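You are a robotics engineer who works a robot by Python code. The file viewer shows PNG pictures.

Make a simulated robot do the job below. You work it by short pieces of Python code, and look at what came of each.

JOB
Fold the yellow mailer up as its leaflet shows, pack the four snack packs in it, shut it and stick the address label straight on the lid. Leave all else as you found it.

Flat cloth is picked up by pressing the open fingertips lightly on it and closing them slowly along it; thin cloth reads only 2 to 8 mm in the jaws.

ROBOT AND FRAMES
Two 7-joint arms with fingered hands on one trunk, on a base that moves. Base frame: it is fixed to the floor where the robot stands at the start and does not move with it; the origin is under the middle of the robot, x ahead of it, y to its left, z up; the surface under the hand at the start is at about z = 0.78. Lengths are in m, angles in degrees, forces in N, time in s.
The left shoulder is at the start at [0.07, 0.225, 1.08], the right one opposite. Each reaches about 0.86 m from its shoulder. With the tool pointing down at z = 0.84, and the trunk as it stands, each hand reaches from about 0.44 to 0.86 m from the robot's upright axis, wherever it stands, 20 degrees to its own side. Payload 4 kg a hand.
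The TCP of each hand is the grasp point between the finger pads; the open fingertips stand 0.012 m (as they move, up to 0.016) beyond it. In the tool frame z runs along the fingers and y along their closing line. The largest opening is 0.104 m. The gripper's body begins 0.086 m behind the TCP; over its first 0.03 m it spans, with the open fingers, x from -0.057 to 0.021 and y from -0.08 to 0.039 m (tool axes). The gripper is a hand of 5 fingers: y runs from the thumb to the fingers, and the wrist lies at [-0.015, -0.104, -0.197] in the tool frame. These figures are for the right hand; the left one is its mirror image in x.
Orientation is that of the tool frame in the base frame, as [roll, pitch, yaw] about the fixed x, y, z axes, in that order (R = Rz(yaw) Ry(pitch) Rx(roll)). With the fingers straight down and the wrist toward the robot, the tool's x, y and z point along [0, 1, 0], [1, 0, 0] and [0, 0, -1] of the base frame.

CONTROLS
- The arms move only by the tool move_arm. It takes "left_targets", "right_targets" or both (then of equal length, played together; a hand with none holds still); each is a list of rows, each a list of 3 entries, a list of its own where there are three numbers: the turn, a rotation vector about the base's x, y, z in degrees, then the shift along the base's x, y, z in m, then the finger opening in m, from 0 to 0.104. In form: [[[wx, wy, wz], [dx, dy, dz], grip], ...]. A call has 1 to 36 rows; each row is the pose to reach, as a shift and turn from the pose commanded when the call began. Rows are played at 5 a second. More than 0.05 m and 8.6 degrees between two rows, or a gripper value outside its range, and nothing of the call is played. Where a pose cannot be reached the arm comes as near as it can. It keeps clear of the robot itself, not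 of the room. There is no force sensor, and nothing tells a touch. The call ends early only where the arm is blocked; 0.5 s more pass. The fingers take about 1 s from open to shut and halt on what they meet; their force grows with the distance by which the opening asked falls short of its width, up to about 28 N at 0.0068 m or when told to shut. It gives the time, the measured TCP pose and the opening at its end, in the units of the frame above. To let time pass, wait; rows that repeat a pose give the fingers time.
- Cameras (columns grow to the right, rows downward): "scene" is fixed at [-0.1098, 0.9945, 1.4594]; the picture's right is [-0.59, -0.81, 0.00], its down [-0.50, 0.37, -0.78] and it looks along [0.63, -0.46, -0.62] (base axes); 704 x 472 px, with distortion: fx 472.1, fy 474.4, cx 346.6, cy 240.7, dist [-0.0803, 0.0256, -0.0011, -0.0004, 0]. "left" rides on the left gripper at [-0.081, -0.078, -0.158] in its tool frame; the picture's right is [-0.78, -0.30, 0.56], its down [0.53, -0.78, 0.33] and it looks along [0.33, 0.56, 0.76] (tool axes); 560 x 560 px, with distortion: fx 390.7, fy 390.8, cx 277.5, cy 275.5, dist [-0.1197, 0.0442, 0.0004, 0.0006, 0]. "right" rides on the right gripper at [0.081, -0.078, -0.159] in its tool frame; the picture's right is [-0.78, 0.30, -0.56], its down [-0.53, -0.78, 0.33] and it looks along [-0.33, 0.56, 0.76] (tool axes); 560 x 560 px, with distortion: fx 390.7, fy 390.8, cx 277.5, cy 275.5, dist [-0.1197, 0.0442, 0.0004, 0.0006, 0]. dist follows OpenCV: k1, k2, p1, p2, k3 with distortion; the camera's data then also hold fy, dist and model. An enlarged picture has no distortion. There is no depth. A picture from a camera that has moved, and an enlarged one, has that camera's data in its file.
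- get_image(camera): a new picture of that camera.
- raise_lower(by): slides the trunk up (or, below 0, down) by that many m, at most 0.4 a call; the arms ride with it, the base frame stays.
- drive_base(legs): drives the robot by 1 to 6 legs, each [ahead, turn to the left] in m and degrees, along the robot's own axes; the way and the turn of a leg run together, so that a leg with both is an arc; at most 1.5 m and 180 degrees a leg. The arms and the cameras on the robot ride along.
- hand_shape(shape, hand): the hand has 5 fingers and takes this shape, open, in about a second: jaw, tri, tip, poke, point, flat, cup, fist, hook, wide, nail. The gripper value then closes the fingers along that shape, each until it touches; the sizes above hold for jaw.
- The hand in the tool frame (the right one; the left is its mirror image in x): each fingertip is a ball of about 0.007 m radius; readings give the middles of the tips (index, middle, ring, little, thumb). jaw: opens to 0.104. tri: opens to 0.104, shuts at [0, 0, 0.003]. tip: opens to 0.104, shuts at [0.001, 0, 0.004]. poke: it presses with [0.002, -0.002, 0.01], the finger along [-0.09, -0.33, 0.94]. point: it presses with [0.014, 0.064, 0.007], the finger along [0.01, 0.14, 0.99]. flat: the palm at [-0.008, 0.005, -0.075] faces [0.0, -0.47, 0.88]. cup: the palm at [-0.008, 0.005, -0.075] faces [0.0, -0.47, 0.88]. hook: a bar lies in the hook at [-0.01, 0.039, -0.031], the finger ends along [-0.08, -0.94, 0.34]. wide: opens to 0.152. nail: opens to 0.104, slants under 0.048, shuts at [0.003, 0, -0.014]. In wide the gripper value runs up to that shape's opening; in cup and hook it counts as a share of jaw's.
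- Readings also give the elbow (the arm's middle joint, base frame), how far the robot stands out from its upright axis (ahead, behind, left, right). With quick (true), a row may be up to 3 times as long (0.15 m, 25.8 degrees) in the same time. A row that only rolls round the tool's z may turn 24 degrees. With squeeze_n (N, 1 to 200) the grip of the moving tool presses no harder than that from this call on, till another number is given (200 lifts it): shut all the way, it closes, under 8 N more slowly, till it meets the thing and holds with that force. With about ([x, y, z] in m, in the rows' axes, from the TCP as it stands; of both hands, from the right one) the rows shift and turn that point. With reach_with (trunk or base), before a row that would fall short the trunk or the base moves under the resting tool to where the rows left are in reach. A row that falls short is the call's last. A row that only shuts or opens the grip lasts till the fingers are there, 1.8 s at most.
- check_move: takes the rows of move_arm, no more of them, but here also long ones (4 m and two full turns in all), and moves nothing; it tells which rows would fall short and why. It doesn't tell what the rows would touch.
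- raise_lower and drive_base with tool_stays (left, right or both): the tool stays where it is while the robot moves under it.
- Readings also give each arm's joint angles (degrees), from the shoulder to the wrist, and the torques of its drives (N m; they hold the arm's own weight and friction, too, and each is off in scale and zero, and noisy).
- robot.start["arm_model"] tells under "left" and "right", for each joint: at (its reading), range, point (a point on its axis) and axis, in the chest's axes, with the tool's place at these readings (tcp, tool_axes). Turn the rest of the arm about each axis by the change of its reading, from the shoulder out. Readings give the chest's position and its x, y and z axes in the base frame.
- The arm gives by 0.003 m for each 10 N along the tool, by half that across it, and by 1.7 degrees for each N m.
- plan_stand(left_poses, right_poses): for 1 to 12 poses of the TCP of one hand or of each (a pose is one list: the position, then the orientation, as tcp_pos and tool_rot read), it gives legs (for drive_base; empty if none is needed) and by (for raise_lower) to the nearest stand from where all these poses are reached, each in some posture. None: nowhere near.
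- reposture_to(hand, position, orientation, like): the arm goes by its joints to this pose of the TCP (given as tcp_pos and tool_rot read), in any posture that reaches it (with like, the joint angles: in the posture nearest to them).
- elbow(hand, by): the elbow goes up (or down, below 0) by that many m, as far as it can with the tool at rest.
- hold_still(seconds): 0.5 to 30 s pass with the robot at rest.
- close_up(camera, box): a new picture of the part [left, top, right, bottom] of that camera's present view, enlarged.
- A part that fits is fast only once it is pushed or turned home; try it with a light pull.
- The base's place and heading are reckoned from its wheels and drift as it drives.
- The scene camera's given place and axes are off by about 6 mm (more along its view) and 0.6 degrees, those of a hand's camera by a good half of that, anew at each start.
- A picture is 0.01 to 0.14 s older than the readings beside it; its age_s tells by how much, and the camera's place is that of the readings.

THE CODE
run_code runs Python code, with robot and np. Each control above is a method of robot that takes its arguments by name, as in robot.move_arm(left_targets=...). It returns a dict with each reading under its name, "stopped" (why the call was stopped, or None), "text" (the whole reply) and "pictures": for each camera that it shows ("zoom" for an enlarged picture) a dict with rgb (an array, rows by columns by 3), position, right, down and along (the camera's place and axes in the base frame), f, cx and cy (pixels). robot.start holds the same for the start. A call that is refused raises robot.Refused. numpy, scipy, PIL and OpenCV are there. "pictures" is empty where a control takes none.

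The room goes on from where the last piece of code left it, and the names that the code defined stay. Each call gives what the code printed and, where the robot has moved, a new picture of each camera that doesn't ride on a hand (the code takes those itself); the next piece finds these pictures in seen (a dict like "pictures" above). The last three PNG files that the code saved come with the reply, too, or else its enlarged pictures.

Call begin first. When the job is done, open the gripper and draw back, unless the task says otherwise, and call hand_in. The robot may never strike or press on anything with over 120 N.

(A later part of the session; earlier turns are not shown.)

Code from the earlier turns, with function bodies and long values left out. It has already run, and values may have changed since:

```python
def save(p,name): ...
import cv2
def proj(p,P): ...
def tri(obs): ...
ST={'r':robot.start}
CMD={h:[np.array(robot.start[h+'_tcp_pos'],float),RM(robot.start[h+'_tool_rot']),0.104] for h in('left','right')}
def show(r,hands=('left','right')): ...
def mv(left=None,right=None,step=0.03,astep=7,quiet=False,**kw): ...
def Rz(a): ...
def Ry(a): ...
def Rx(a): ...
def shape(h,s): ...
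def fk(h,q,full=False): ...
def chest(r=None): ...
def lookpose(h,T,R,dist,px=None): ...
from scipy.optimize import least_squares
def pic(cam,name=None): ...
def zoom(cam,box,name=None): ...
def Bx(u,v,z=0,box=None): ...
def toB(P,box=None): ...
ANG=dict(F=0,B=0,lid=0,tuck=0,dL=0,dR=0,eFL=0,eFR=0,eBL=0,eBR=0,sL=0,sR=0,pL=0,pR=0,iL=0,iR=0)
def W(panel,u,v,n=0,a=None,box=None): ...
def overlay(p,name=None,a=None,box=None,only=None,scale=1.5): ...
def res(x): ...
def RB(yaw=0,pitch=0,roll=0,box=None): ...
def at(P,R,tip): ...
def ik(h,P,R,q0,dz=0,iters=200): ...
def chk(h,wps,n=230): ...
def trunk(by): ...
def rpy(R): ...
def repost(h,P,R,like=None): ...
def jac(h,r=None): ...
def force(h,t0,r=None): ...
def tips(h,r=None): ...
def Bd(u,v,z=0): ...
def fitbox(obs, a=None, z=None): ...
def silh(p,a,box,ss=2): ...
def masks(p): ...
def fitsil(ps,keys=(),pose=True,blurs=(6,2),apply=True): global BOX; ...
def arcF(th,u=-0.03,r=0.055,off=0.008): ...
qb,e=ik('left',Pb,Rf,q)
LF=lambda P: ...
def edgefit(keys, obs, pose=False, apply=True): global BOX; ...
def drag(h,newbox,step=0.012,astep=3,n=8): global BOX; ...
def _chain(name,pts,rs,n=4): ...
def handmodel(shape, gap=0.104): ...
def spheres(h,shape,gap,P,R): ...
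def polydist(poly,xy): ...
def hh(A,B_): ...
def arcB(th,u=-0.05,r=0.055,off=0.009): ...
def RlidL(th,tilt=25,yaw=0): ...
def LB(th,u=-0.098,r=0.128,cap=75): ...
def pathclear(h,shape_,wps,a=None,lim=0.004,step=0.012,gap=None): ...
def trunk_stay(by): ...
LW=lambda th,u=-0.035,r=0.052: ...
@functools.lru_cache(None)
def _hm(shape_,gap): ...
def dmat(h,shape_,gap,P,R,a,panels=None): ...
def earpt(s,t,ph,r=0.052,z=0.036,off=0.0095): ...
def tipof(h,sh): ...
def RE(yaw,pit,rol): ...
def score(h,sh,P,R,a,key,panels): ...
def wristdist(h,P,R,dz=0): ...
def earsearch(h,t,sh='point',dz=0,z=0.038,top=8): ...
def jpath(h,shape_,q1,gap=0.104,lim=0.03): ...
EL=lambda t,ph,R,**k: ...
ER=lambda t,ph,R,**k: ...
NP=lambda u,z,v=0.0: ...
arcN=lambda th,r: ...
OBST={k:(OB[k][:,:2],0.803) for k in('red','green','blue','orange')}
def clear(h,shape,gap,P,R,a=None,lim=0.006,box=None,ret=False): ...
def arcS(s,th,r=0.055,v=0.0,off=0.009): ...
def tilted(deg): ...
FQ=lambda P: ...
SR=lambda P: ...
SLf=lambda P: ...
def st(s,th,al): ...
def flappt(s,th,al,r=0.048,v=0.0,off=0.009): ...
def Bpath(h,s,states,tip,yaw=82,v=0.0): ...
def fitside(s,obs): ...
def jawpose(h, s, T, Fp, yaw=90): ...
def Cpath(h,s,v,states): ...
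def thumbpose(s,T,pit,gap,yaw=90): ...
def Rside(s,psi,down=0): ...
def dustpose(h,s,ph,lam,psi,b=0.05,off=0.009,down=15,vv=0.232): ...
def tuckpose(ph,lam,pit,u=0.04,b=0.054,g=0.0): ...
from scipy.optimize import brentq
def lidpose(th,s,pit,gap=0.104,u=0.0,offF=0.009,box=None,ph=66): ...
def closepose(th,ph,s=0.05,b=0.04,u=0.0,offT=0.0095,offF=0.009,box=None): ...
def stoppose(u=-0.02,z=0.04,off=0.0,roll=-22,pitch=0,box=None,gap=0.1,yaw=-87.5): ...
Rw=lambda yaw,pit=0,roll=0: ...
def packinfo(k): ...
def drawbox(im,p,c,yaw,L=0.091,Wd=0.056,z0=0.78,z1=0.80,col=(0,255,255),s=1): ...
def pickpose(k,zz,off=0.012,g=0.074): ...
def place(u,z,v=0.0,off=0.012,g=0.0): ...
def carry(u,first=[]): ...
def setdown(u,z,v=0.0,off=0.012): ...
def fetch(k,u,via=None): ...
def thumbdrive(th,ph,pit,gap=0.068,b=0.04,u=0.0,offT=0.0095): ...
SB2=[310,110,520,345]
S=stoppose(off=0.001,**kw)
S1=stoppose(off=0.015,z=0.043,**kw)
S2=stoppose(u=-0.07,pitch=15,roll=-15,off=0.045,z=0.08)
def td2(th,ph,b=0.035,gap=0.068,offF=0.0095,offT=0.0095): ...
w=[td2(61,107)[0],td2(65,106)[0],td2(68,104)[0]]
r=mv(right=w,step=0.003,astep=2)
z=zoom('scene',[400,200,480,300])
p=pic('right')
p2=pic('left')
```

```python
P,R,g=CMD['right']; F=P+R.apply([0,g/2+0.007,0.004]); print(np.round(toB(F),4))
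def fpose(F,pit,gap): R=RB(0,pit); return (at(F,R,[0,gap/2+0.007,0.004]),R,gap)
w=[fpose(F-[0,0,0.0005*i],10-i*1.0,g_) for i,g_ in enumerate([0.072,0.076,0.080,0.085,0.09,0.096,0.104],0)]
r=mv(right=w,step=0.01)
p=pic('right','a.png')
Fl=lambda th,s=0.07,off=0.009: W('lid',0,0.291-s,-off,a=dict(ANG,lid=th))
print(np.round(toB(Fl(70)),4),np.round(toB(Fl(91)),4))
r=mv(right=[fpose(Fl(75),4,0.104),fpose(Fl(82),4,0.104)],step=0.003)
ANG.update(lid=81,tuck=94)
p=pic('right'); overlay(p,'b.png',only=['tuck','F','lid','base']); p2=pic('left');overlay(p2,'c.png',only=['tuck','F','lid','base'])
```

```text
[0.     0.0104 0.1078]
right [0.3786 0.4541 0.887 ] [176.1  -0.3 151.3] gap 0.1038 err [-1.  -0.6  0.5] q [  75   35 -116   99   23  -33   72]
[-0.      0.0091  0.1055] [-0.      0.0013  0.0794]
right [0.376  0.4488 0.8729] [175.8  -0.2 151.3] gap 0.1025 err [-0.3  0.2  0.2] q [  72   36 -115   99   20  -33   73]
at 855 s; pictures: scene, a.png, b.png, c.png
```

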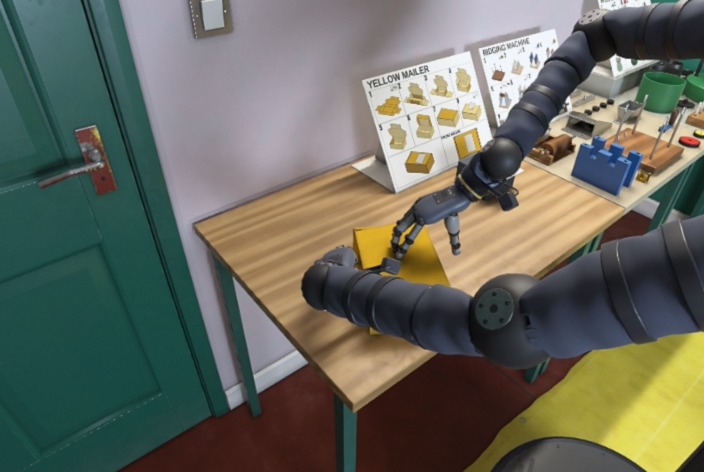

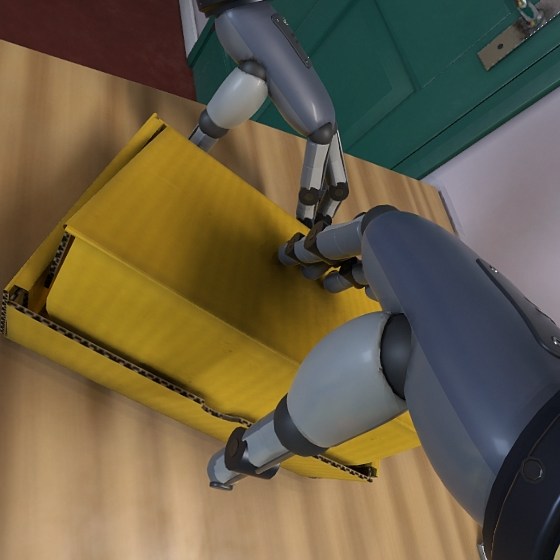

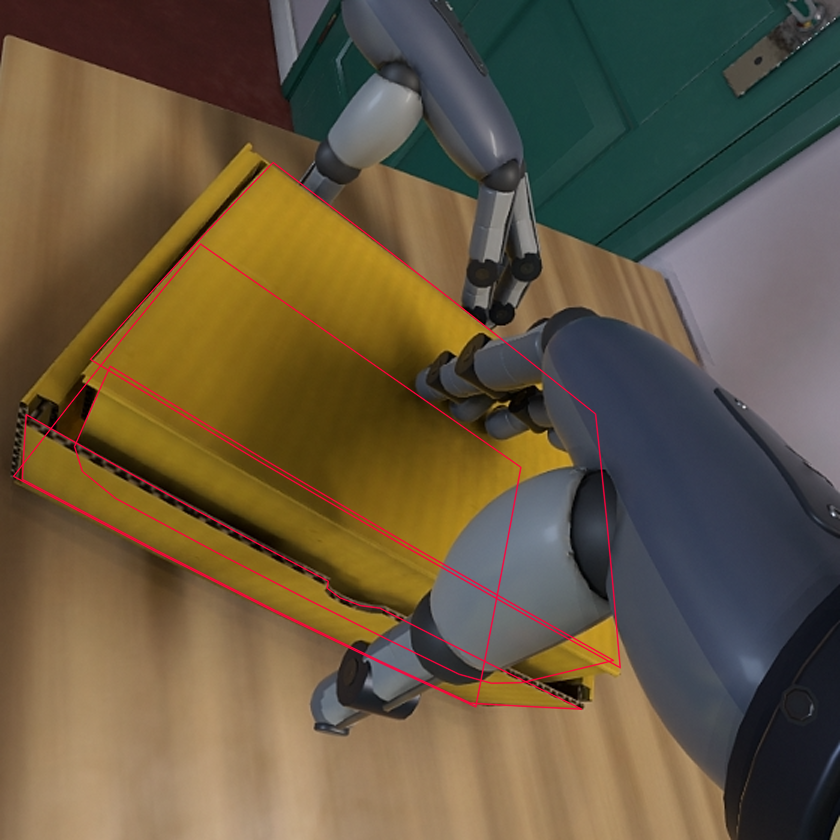

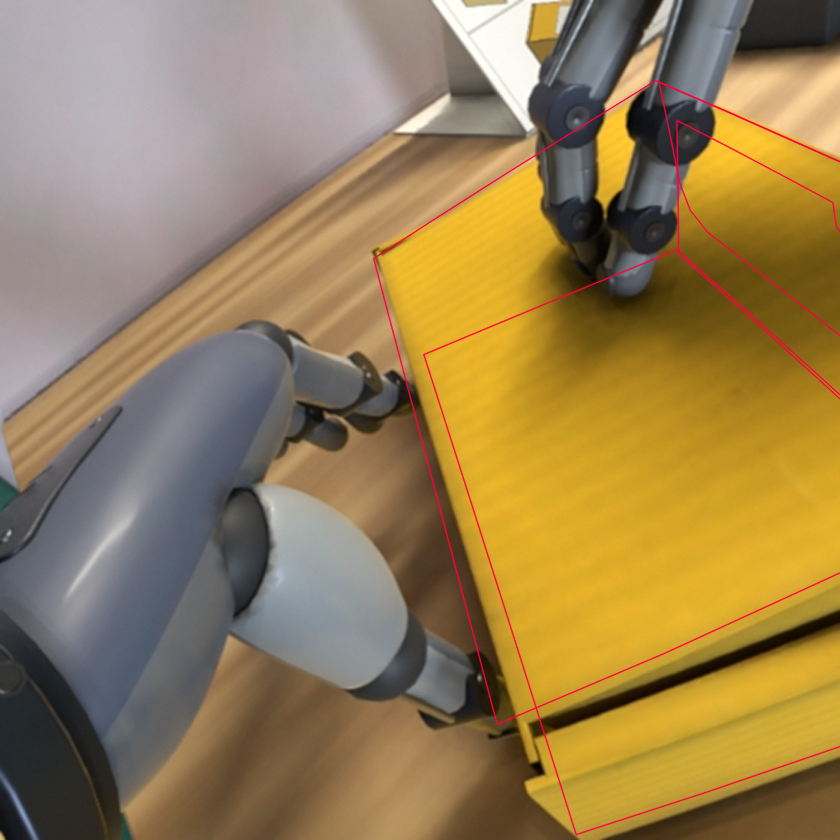

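```python
r=mv(right=[fpose(Fl(87),4,0.104),fpose(Fl(92),4,0.104)],step=0.002)
ANG.update(lid=91,tuck=90)
print(np.round([toB(t) for t in tips('right')],4))
p=pic('right','a.png'); overlay(p,'b.png',only=['tuck','F','lid','base']); p2=pic('left');overlay(p2,'c.png',only=['tuck','F','lid','base'])
```

```text
right [0.3742 0.4478 0.861 ] [175.7  -0.2 151.3] gap 0.1015 err [-1.   1.2  1.1] q [  70   36 -115   97   18  -32   73]
[[-0.0072  0.0013  0.0802]
 [ 0.0098  0.0006  0.08  ]
 [ 0.0274  0.002   0.082 ]
 [ 0.0417 -0.0014  0.102 ]
 [-0.0009 -0.117   0.0725]]
at 857 s; pictures: scene, a.png, b.png, c.png
```

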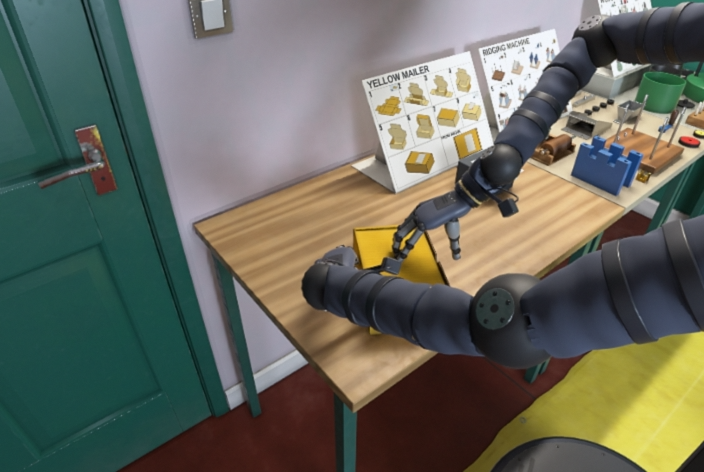

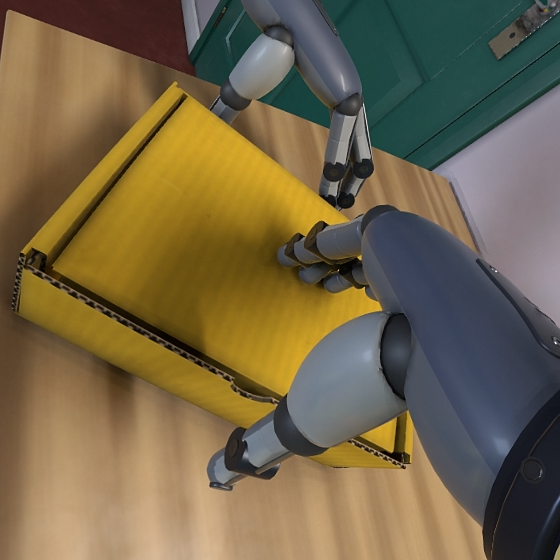

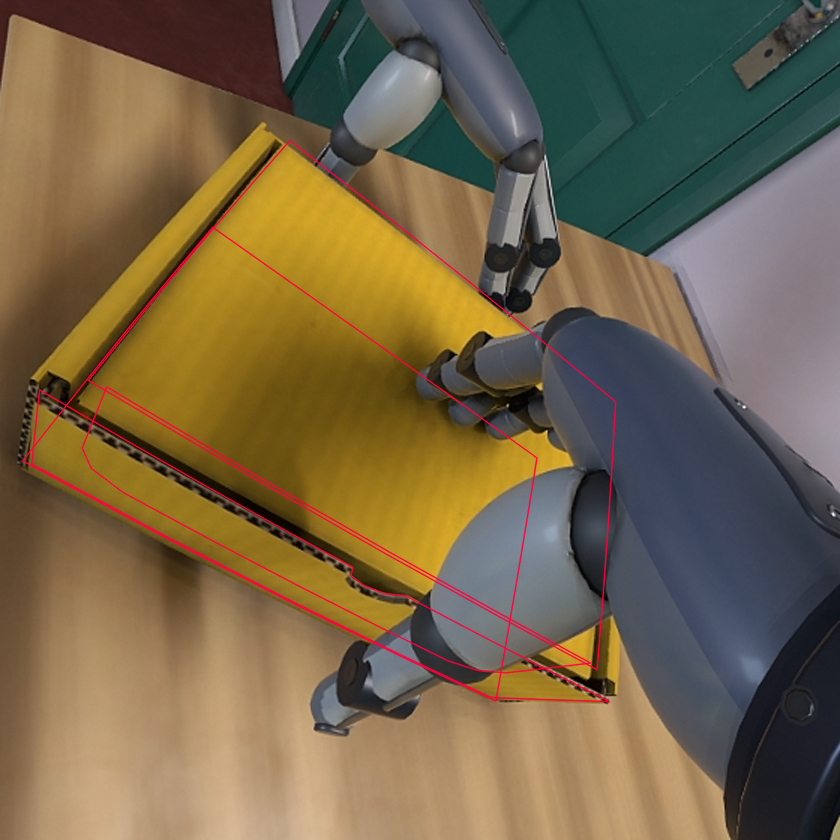

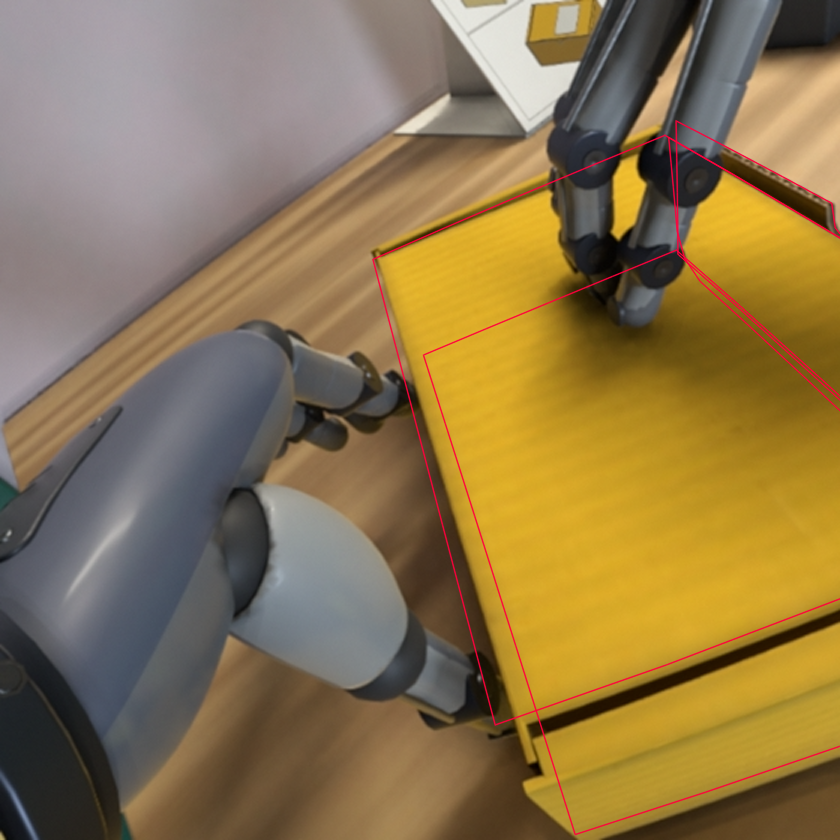

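```python
P,R,g=CMD['right']
r=mv(right=[(P+[0,0,0.01],R,g),(P+[0,0,0.05],R,g)],step=0.006)
p2a=pic('left','c.png')
r=mv(left=[S1,S2,(np.array([0.26,0.70,0.91]),Rw(-20,12,-10),0.1),(np.array([0.20,0.74,0.90]),Rw(-5,10),0.1)],step=0.02)
r=robot.hold_still(seconds=3); ST['r']=r
r=mv(right=[(Bx(0.06,-0.12,0.13),RB(0,10),0.104)])
z=zoom('scene',[335,200,485,345],'a.png'); p=pic('right','b.png')
```

```text
right [0.3742 0.4469 0.9082] [176.2  -0.2 151.2] gap 0.1018 err [-1.   0.3 -1.7] q [  77   38 -115  104   26  -36   70]
left [0.1975 0.7414 0.9014] [170.2   0.   85. ] gap 0.0969 err [-2.5  1.4  1.4] q [ 24  65 -55 108  44 -26  18]
right [0.3962 0.3635 0.9098] [170.1   0.  151.3] gap 0.1018 err [-1.7  0.2 -2.1] q [  72   55 -114  110   11  -26   72]
at 867 s; pictures: scene, c.png, a.png, b.png
```

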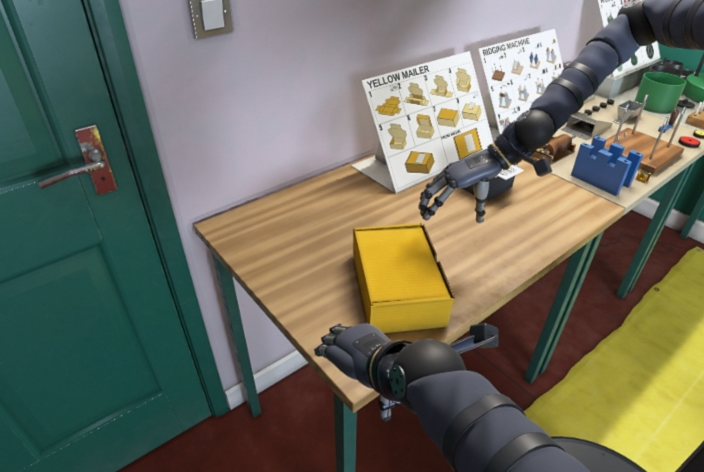

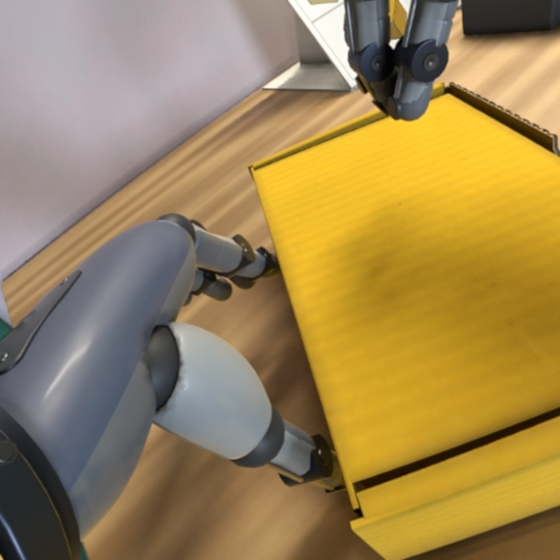

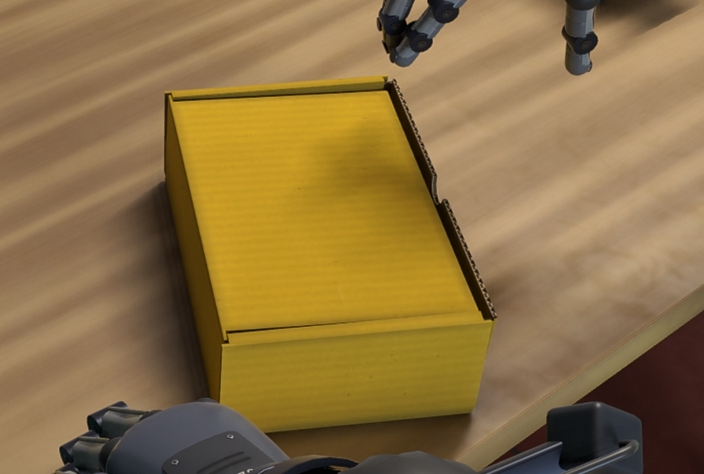

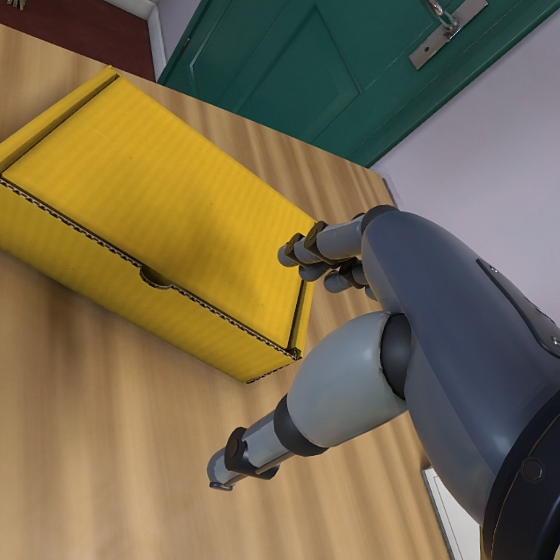

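```python
fitsil([z,p],[],pose=True)
R=Rw(5,25); P=lookpose('right',[0.62,0.03,0.87],R,0.36); print(P)
P=np.array([0.43,-0.02,0.93])
w=[(np.array([0.40,0.2,0.94]),Rw(30,15),0.104),(P,R,0.104)]; pathclear('right','jaw',w,lim=0.02); rr=chk('right',w)
if 'every row' in rr['text']: r=mv(right=w)
pl1=pic('right','a.png')
```

```text
box [0.4005 0.4973 0.7819] 61.6 {} res 471.6
[ 0.4448 -0.0638  0.9216]
right path 33 clear
right every row is in reach
right [ 0.4312 -0.0204  0.9292] [155.    0.1  95. ] gap 0.1018 err [ 1.2 -0.4 -0.8] q [  44   97 -108  115  -46  -50  144]
at 871 s; pictures: scene, a.png
```

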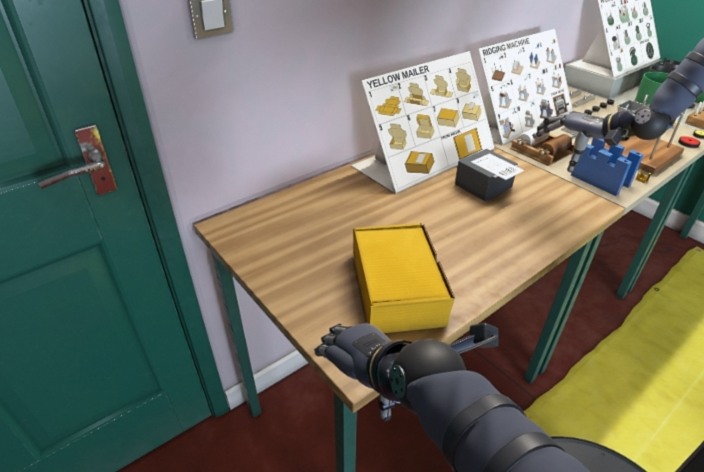

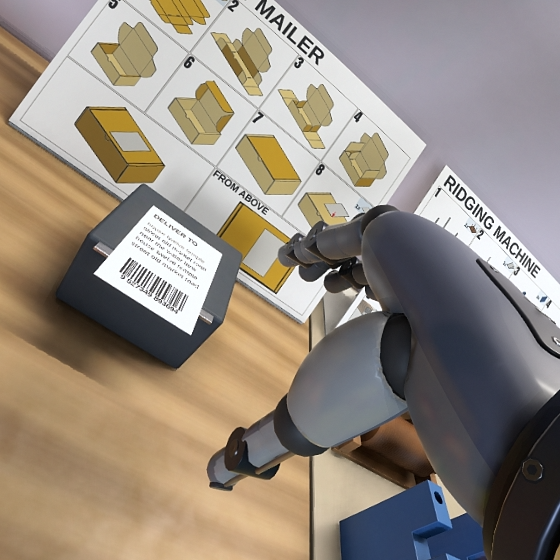

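```python
zl=zoom('right',[50,170,250,370],'a.png')
def rot_im(p,ang,name,s=1.5):
    im=np.ascontiguousarray(p['rgb']); M=cv2.getRotationMatrix2D((im.shape[1]/2,im.shape[0]/2),ang,s); M[:,2]+=np.array([im.shape[1],im.shape[0]])*(s-1)/2
    save(cv2.warpAffine(im,M,(int(im.shape[1]*s),int(im.shape[0]*s)),flags=cv2.INTER_CUBIC),name)
z1=zoom('right',[50,80,200,230]); rot_im(z1,38,'b.png')
z2=zoom('scene',[440,95,510,175],'c.png')
```

```text
at 871 s; pictures: a.png, b.png, c.png
```

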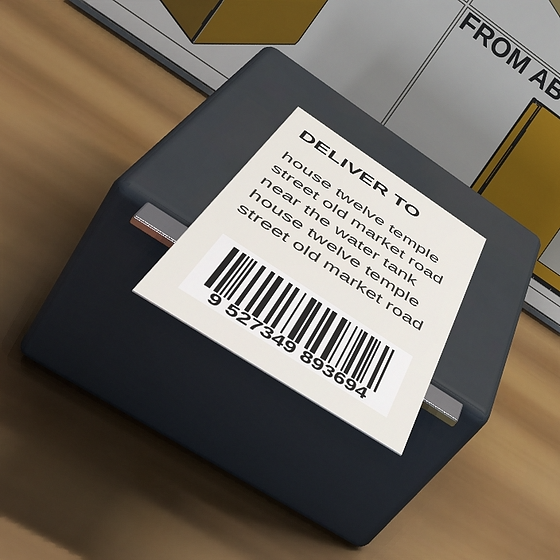

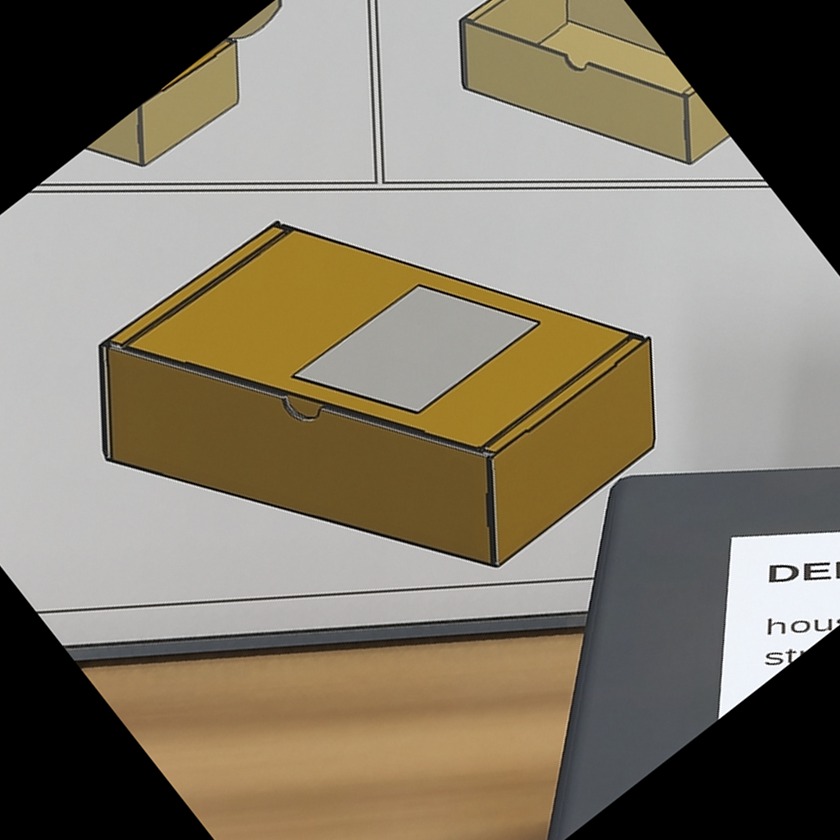

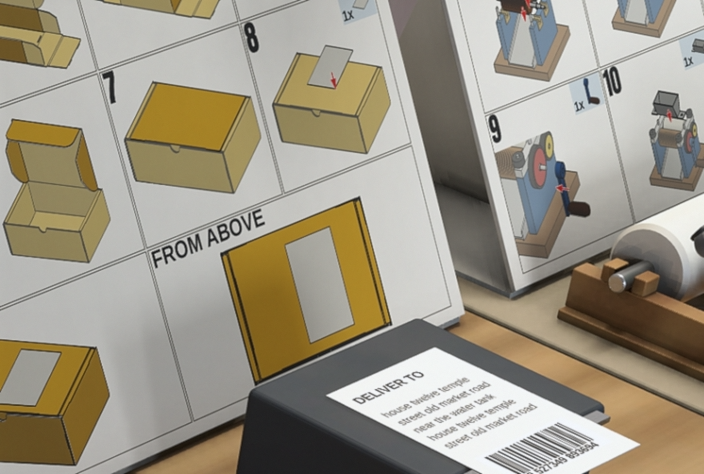

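```python
zs=zoom('scene',[452,138,532,198],'a.png')
def quad(p,seed,thr=150):
    im=np.ascontiguousarray(p['rgb']); g=im.min(2); m=(g>thr).astype(np.uint8)
    m=cv2.morphologyEx(m,cv2.MORPH_CLOSE,np.ones((3,3),np.uint8))
    cs,_=cv2.findContours(m,cv2.RETR_EXTERNAL,cv2.CHAIN_APPROX_NONE)
    c=[c for c in cs if cv2.pointPolygonTest(c,(float(seed[0]),float(seed[1])),False)>=0][0]
    h=cv2.convexHull(c)
    for e in np.arange(1,30,0.5):
        q=cv2.approxPolyDP(h,e,True)
        if len(q)==4: break
    q=q[:,0].astype(float); C=c[:,0].astype(float); L=[]
    for i in range(4):
        a,b=q[i],q[(i+1)%4]; d=(b-a)/np.linalg.norm(b-a); n=np.array([-d[1],d[0]]); t=(C-a)@d/np.linalg.norm(b-a)
        s=C[(abs((C-a)@n)<2.5)&(t>0.08)&(t<0.92)]; vx,vy,x0,y0=cv2.fitLine(s.astype(np.float32),cv2.DIST_HUBER,0,0.01,0.01).ravel(); nn=np.array([-vy,vx]); 
        if nn@(np.array([x0,y0])-q.mean(0))<0: nn=-nn
        L.append(np.r_[nn,nn@[x0,y0]+0.5])
    return np.array([np.linalg.solve(np.array([L[i-1][:2],L[i][:2]]),[L[i-1][2],L[i][2]]) for i in range(4)])
qa=quad(zl,(330,280)); print(qa); qb=quad(zs,(380,230),170); print(qb)
```

```text
Traceback (most recent call last):
  File "code162", line 18, in <module>
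    qa=quad(zl,(330,280)); print(qa); qb=quad(zs,(380,230),170); print(qb)
  File "code162", line 14, in quad
    s=C[(abs((C-a)@n)<2.5)&(t>0.08)&(t<0.92)]; vx,vy,x0,y0=cv2.fitLine(s.astype(np.float32),cv2.DIST_HUBER,0,0.01,0.01).ravel(); nn=np.array([-vy,vx]);
                                                           ~~~~~~~~~~~^^^^^^^^^^^^^^^^^^^^^^^^^^^^^^^^^^^^^^^^^^^^^^^^^
cv2.error: OpenCV(4.12.0) /io/opencv/modules/imgproc/src/linefit.cpp:50: error: (-215:Assertion failed) count > 0 in function 'fitLine2D_wods'
at 871 s; pictures: a.png
```

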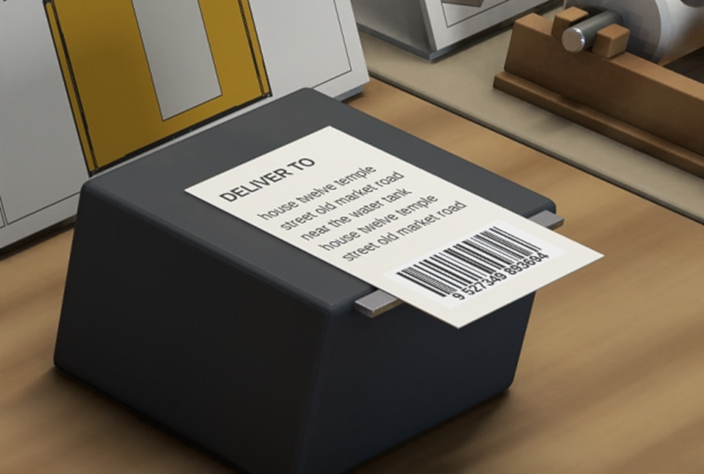

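```python
A_=[(298,106.5),(487,238),(403,455),(132,291)]; B_=[(184,190),(330,126),(604,256),(458,328)]
X=np.array([tri([(zl,a),(zs,b)])[0] for a,b in zip(A_,B_)]); print(X,[tri([(zl,a),(zs,b)])[1] for a,b in zip(A_,B_)])
print([np.linalg.norm(X[i]-X[(i+1)%4]).round(4) for i in range(4)])
def fitlabel(obs,x0,LW=None):
    # x: centre(3), yaw,pitch,roll ; corners TL,TR,BR,BL ; label x = toward the far (text) end
    def corners(x):
        L,Wd=LW or x[6:8]; R=Rz(x[3])*Ry(x[4])*Rx(x[5])
        return x[:3]+R.apply([[L/2,Wd/2,0],[L/2,-Wd/2,0],[-L/2,-Wd/2,0],[-L/2,Wd/2,0]])
    def f(x):
        C=corners(x); r=[]
        for p,uvs in obs:
            for c,uv in zip(C,uvs):
                if uv is not None: r+=list((proj(p,c)-uv)/p['f']*np.linalg.norm(c-p['position'])*1000)
        return np.array(r)
    s=least_squares(f,np.array(x0,float),x_scale=[.001]*3+[1]*3+[.001]*(len(x0)-6)); return s.x,corners(s.x),np.round(s.fun,1)
x,C,res=fitlabel([(zl,A_),(zs,B_)],[0.54,0.04,0.855,3,0,0,0.112,0.078]); print(x,C,res)
print(fitlabel([(zl,A_)],x[:6],LW=tuple(x[6:]))[0]); print(fitlabel([(zs,B_)],x[:6],LW=tuple(x[6:]))[0])
print('bar',tri([(zl,(132,215)),(zs,(374,309))]),tri([(zl,(458,420)),(zs,(564,220))]))
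```

```text
[[ 0.5978  0.0804  0.8524]
 [ 0.6006  0.0045  0.8524]
 [ 0.4878 -0.0003  0.8511]
 [ 0.4843  0.0763  0.8517]] [[0.0008, 0.0008], [0.0013, 0.0013], [0.001, 0.001], [0.0006, 0.0006]]
[np.float64(0.0759), np.float64(0.1129), np.float64(0.0767), np.float64(0.1136)]
[ 0.5426  0.0402  0.8519  2.2326 -0.4413  0.1709  0.1134  0.0762] [[ 0.5978  0.0805  0.8525]
 [ 0.6007  0.0043  0.8522]
 [ 0.4875 -0.0001  0.8514]
 [ 0.4845  0.0761  0.8516]] [-0.7  0.5 -0.9  1.  -0.8  0.7 -0.1  0.6 -0.2 -0.8 -0.2 -1.3 -0.2 -1.  -0.3 -0.6]
[ 0.5425  0.0402  0.8531  2.1183 -0.4927 -0.4412]
[ 0.5417  0.0409  0.8516  2.2083 -0.2795  0.5168]
bar (array([0.5073, 0.0893, 0.8519]), [0.0003, 0.0003]) (array([ 0.5122, -0.0108,  0.8504]), [0.0013, 0.0013])
at 871 s; pictures: none, as the robot has not moved
```

```python
LX=x.copy(); LW=(0.1134,0.0762)
def labpinch(pit,back=0.0,dz=0.0,g=0.035,d=0.012):
    Rl=Rz(LX[3]); T=LX[:3]+Rl.apply([-LW[0]/2+d-back,0,0]); T[2]=0.8522+dz
    R=Rw(LX[3],pit); return (at(T,R,[0,-0.0004,0.0033]),R,g)
def elbowpos(h,q,dz=0):
    pass
OB_=dict(OBST); 
for pit in (58,62,65):
    w_=labpinch(pit)
    n,Xs,rs=spheres('right','tri',0.035,w_[0],w_[1]); i=np.argsort(Xs[:,2]-rs)[:3]
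    print(pit,np.round(w_[0],4),[(n[j],np.round(Xs[j],3),round(Xs[j,2]-rs[j]-0.78,3)) for j in i])
    for dz in (0,-0.1,-0.2):
        for q0 in ([-20,20,10,100,0,30,10.],[10,60,-60,100,-80,-70,140.],[-20,20,0,100,90,60,-70.]):
            q,e=ik('right',w_[0],w_[1],np.array(q0),dz=dz); 
            R2=RB(0,pit); q2,e2=ik('right',Bx(0.019,-0.035,0.115),R2,q,dz=dz)
            if pit==62: print('   ',dz,np.round(q),round(e),'|',np.round(q2),round(e2))
print(ST['r']['right_joint angles'], ST['r']['stands out'])
```

```text
58 [0.4954 0.0384 0.8543] [('thumbT', array([0.485, 0.038, 0.832]), np.float64(0.044)), ('wrist0', array([0.274, 0.015, 0.87 ]), np.float64(0.045)), ('thumb2', array([0.48 , 0.038, 0.834]), np.float64(0.046))]
62 [0.4952 0.0384 0.8541] [('wrist0', array([0.273, 0.015, 0.855]), np.float64(0.03)), ('wrist0', array([0.289, 0.015, 0.857]), np.float64(0.035)), ('wrist1', array([0.304, 0.016, 0.86 ]), np.float64(0.04))]
    0 [-16.   9.  24.  75.   9.  34.   7.] 0 | [  2.  20. -27.  80.  -8.  29.  26.] 0
    0 [  1.  56. -61.  75. -78. -78. 153.] 0 | [  31.   38.  -84.   80. -110.  -48.  160.] 0
    0 [-19.  39. -17.  75.  73.  56. -26.] 0 | [ 15.  33. -57.  80.  44.  36.  -9.] 0
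    -0.1 [-22.   8.  29.  99.   7.  16.  11.] 0 | [  2.  28. -29. 101.   2.  12.  24.] 0
    -0.1 [ -0.  72. -60.  99. -68. -81. 144.] 0 | [ 33.  47. -77. 101. -96. -37. 145.] 0
    -0.1 [-32.  43.  -1.  99.  85.  46. -41.] 0 | [ 13.  39. -47. 101.  59.  20. -23.] 0
    -0.2 [-24.  10.  33. 117.   5.  -1.  16.] 0 | [  6.  33. -27. 116.  15.  -5.  18.] 0
    -0.2 [  5.  88. -63. 117. -59. -83. 141.] 0 | [ 39.  54. -72. 116. -72. -31. 126.] 0
    -0.2 [-39.  40.  16. 117. 102.  35. -61.] 0 | [  0.  20. -14. 116.  70. -17. -46.] 0
65 [0.4951 0.0384 0.854 ] [('wrist0', array([0.273, 0.015, 0.843]), np.float64(0.018)), ('wrist0', array([0.289, 0.015, 0.846]), np.float64(0.024)), ('wrist1', array([0.304, 0.016, 0.85 ]), np.float64(0.03))]
[43.6, 96.6, -107.8, 115.0, -45.6, -49.9, 143.7] [0.563, 0.27, 0.593, 0.618]
at 871 s; pictures: none, as the robot has not moved
```

```python
shape('right','tri')
Pa=np.array([0.42,0.08,1.03]); Ra=Rw(5,35)
w=[(Pa,Ra,0.06)]; pathclear('right','tri',w,lim=0.02); rr=chk('right',w)
if 'every row' in rr['text']: r=mv(right=w)
Pb=np.array([0.43,0.07,1.0]); Rb=Rw(3,55)
q,e=ik('right',Pb,Rb,np.array([-20,20,10,105,5,0,10.])); print(np.round(q),e)
ok=jpath('right','tri',q,gap=0.06,lim=0.04)
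c,A=chest(); q0=np.array(ST['r']['right_joint angles'])
print(np.round([c+A@fk('right',q0*(1-t)+q*t)[0] for t in np.linspace(0,1,7)],3))
```

```text
right path 12 clear
right every row is in reach
right [0.4186 0.0787 1.0309] [145.3   0.1  94.9] gap 0.0602 err [-1.4 -1.3  0.9] q [  51   98 -105  137  -36  -67  124]
[-33.   1.  29. 122.   6.  -1.  11.] 0.0010705881633528843
right joint path clear
[[0.419 0.08  1.028]
 [0.412 0.223 1.007]
 [0.385 0.342 1.021]
 [0.382 0.403 1.061]
 [0.419 0.381 1.089]
 [0.461 0.265 1.065]
 [0.43  0.07  1.   ]]
at 873 s; pictures: scene
```

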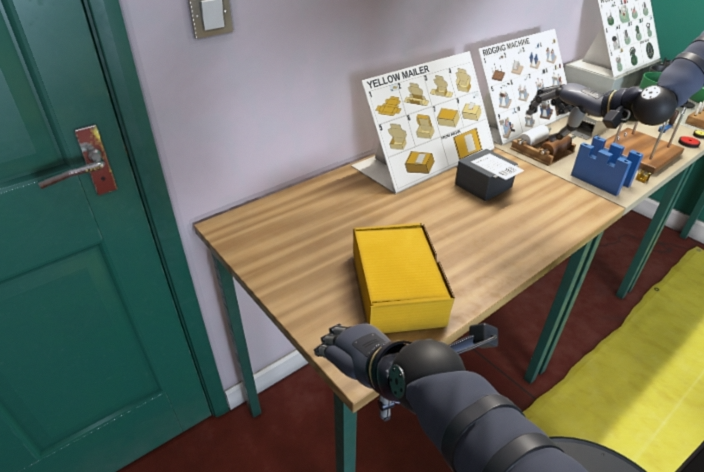

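```python
print(ST['r']['right_elbow'])
r=robot.elbow(hand='right',by=-0.3); ST['r']=r; show(r,['right']); print(r['right_elbow'], r['text'][:200])
```

```text
[0.1644, -0.183, 1.3295]
right [0.4184 0.0792 1.0308] [145.3   0.   94.9] gap 0.0579 err [-1.6 -0.8  0.8] q [  88  102 -137  138  -35  -62  116]
[0.1346, -0.1972, 1.3032] time_s: 874.7
left_tcp_pos: [0.1976, 0.7413, 0.9015]
left_tool_rot: [170.2, 0.0, 84.9]
left_finger_gap: 0.0969
left_shape: jaw
left_fingertips: [[-0.006, 0.0542, 0.0044], [0.0107, 0.0573, 0.0043], [0.
at 875 s; pictures: scene
```

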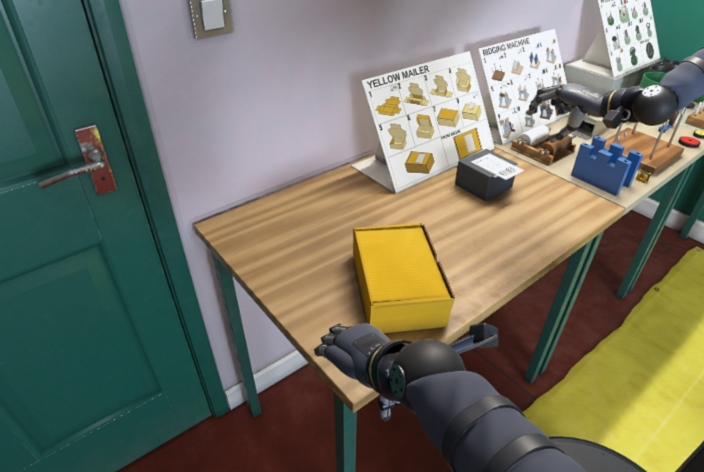

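```python
Pa=np.array([0.53,0.30,1.0]); Ra=Rw(35,50)
w=[(Pa,Ra,0.06)]; pathclear('right','tri',w,lim=0.03); rr=chk('right',w)
if 'every row' in rr['text']:
    r=mv(right=w); print(r['right_elbow'])
    r=robot.elbow(hand='right',by=-0.3); ST['r']=r; show(r,['right']); print(r['right_elbow'])
```

```text
right path 21 clear
right every row is in reach
right [0.5293 0.2983 1.0009] [129.9   0.2 124.8] gap 0.058 err [-0.7 -1.7  0.9] q [  73   62 -121  106  -54  -56  138]
[0.3068, -0.0637, 1.2538]
right [0.529  0.2983 1.001 ] [130.    0.2 125. ] gap 0.058 err [-1.  -1.7  1. ] q [ -2  40 -15 106 -35 -14  73]
[0.1435, -0.0595, 1.0555]
at 880 s; pictures: scene
```

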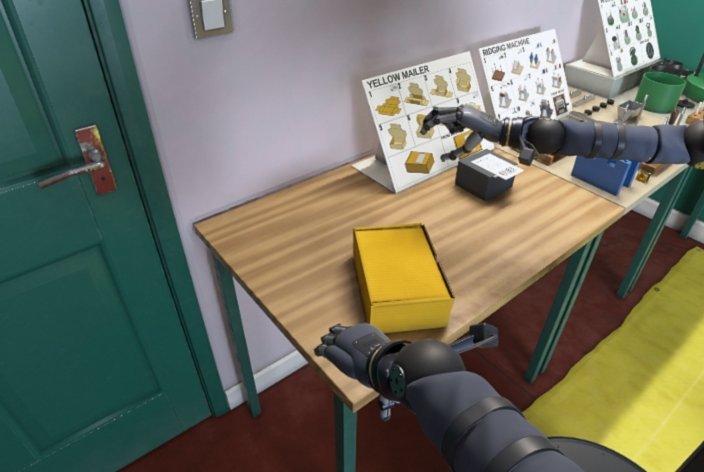

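```python
w=[(np.array([0.45,0.12,0.95]),Rw(10,58),0.04),labpinch(62,back=0.06,dz=0.03,g=0.04),labpinch(62,back=0.035,g=0.04)]
pathclear('right','tri',w,lim=0.01); rr=chk('right',w+[labpinch(62,g=0.04)])
if 'every row' in rr['text']:
    r=mv(right=w,step=0.02); print(r['right_elbow'])
print(np.round(tips('right'),4))
p=pic('right','a.png'); z=zoom('scene',[450,130,600,230],'b.png')
```

```text
right path 30 indexT-label:13@29
right every row is in reach
right [0.4574 0.0357 0.8519] [118.1  -0.1  92.2] gap 0.0403 err [-2.9 -1.3 -2.2] q [-18   0  35  82 -14  35  23]
[-0.0353, 0.0739, 0.992]
[[ 0.4729  0.046   0.874 ]
 [ 0.4742  0.0273  0.8737]
 [ 0.4051  0.0082  0.8717]
 [ 0.4007 -0.0032  0.8736]
 [ 0.4467  0.0355  0.8257]]
at 885 s; pictures: scene, a.png, b.png
```

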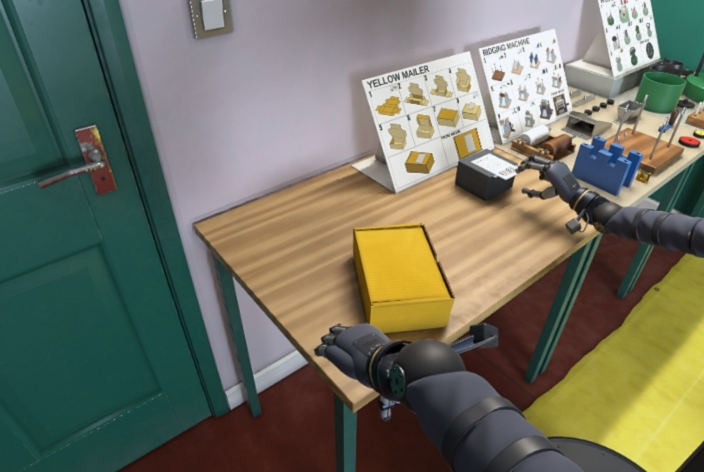

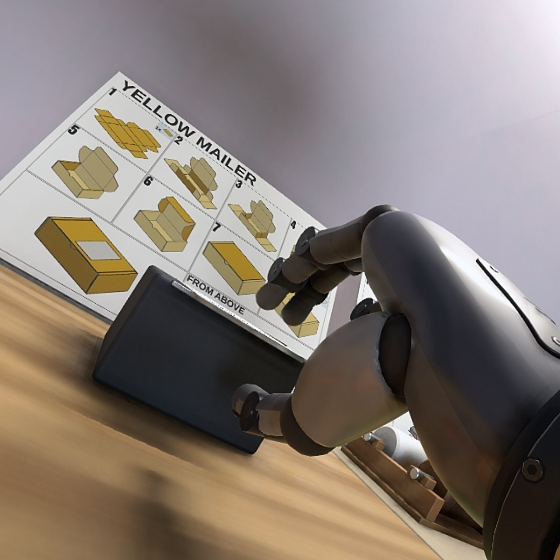

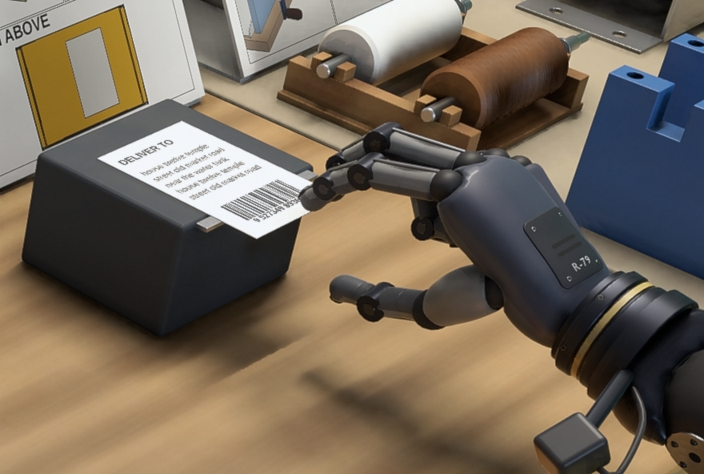

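```python
r=mv(right=[labpinch(62,back=-0.001,dz=0.001,g=0.04)],step=0.006)
print(np.round(tips('right'),4))
zz=zoom('right',[130,230,350,450]); z=zoom('scene',[470,135,560,200])
def drawpts(p,C,name,s=1.5,T=None):
    im=cv2.resize(np.ascontiguousarray(p['rgb']),None,fx=s,fy=s,interpolation=cv2.INTER_CUBIC)
    uv=(proj(p,C)+0.5)*s-0.5; cv2.polylines(im,[np.round(uv*16).astype(np.int32)],True,(255,0,60),1,cv2.LINE_AA,4)
    if T is not None:
        for t in T:
            uv=(proj(p,t)+0.5)*s-0.5; cv2.circle(im,tuple(int(v) for v in uv),int(0.007*p['f']*s/np.linalg.norm(t-p['position'])),(0,255,255),1)
    save(im,name)
T=tips('right')[[0,1,4]]
drawpts(zz,C,'a.png',T=T); drawpts(z,C,'b.png',T=T)
```

```text
right [0.4951 0.0392 0.8535] [118.1  -0.1  92.2] gap 0.0403 err [-1.1  0.8 -1.6] q [-13   3  34  77 -14  34  23]
[[0.5106 0.0495 0.8756]
 [0.5119 0.0308 0.8753]
 [0.4428 0.0117 0.8733]
 [0.4384 0.0003 0.8752]
 [0.4844 0.039  0.8273]]
at 887 s; pictures: scene, a.png, b.png
```

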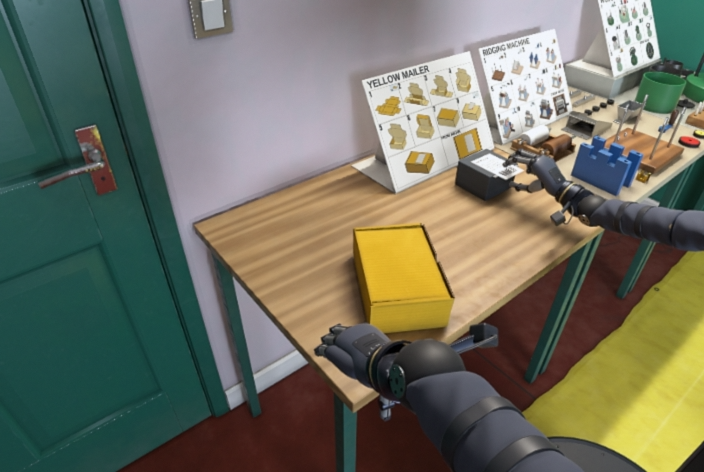

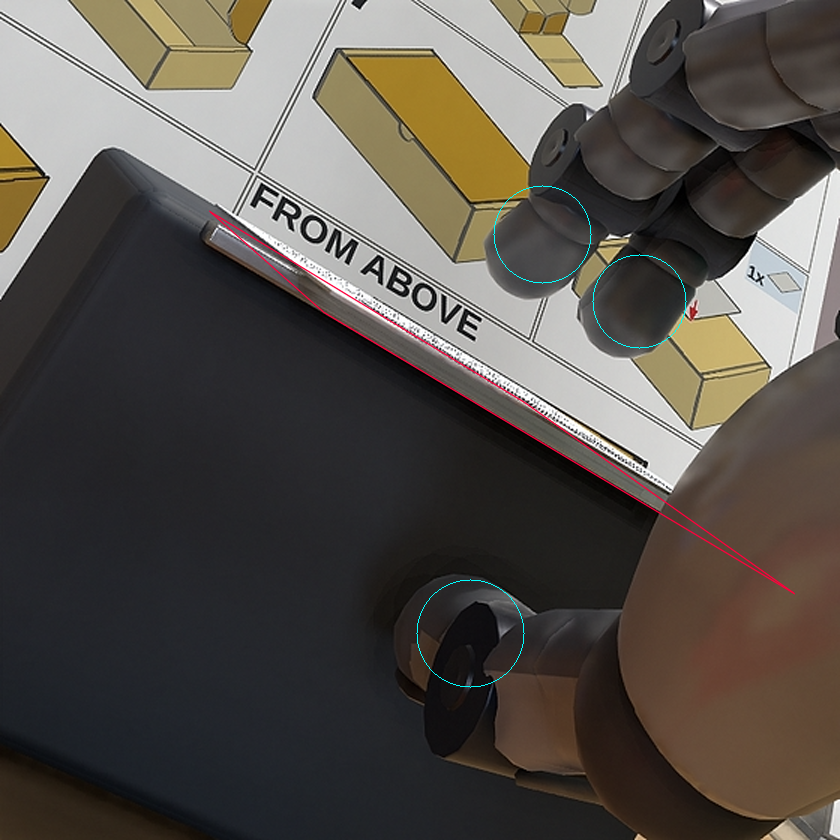

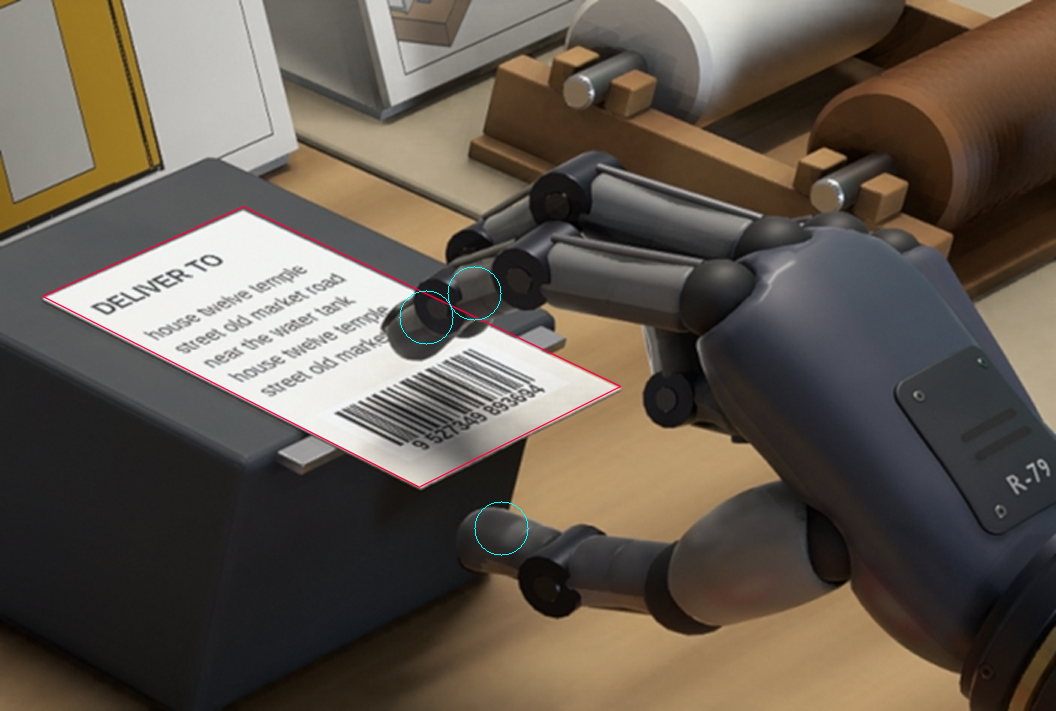

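```python
r=mv(right=[labpinch(62,back=-0.001,dz=0.003,g=0.03),labpinch(62,back=-0.001,dz=0.003,g=0.012),labpinch(62,back=-0.001,dz=0.003,g=0.012)],step=0.006,squeeze_n=12)
print(np.round(tips('right'),4))
zz=zoom('right',[130,230,350,450],'a.png'); z=zoom('scene',[470,135,560,200],'b.png')
```

```text
right [0.4956 0.0397 0.8553] [118.1  -0.1  92.2] gap 0.0113 err [-0.6  1.3 -1.8] q [-13   3  34  78 -14  33  23]
[[0.5053 0.0482 0.8652]
 [0.5039 0.0315 0.8652]
 [0.445  0.0127 0.8748]
 [0.4389 0.0008 0.877 ]
 [0.4918 0.0401 0.8421]]
at 888 s; pictures: scene, a.png, b.png
```

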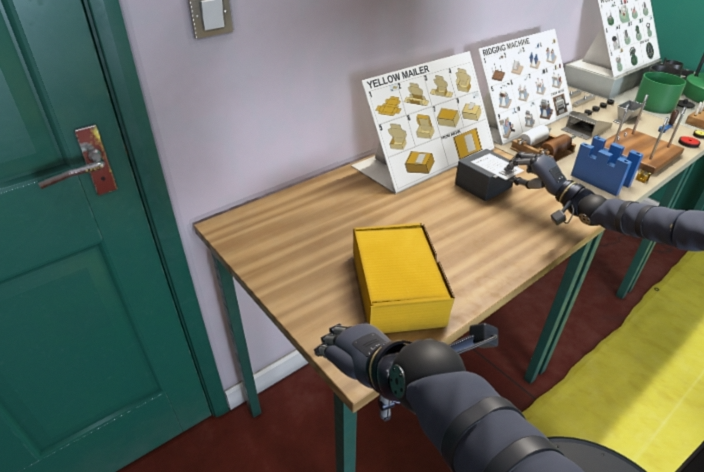

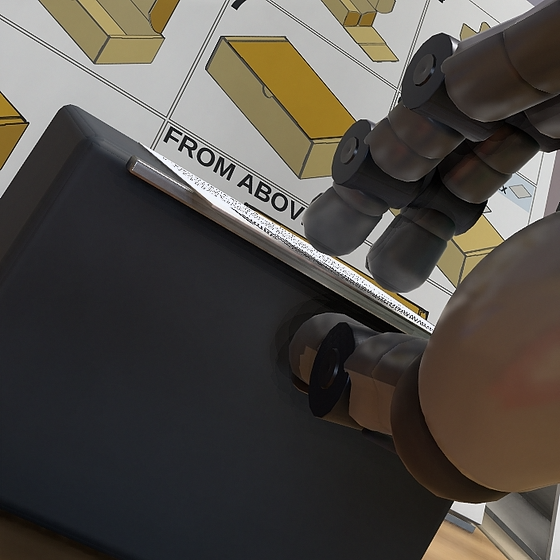

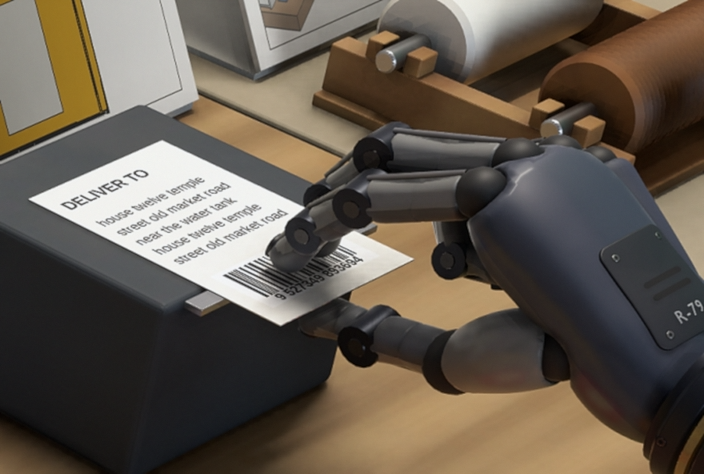

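```python
r=mv(right=[labpinch(62,back=-0.002,dz=0.004,g=0.004),labpinch(62,back=-0.002,dz=0.004,g=0.0)],step=0.006)
r=mv(right=[(None,None,0.0)],quiet=True)
z=zoom('scene',[450,135,560,210],'a.png')
r=mv(right=[labpinch(62,back=-0.0025,dz=0.016,g=0.0)],step=0.003)
print(np.round(tips('right'),4))
zz=zoom('right',[100,200,380,480],'c.png'); z=zoom('scene',[450,135,560,210],'b.png')
```

```text
right [0.4974 0.0389 0.8564] [117.8  -0.1  92.3] gap 0.0048 err [ 0.2  0.5 -1.7] q [-13   3  34  78 -14  33  23]
right [0.4968 0.04   0.8676] [118.   -0.2  92.4] gap 0.0031 err [-0.9  1.5 -2.5] q [-14   3  34  81 -14  31  24]
[[0.5019 0.0482 0.8722]
 [0.5027 0.031  0.8719]
 [0.4379 0.0119 0.8952]
 [0.4334 0.0007 0.8959]
 [0.4966 0.04   0.8621]]
at 892 s; pictures: scene, a.png, c.png, b.png
```

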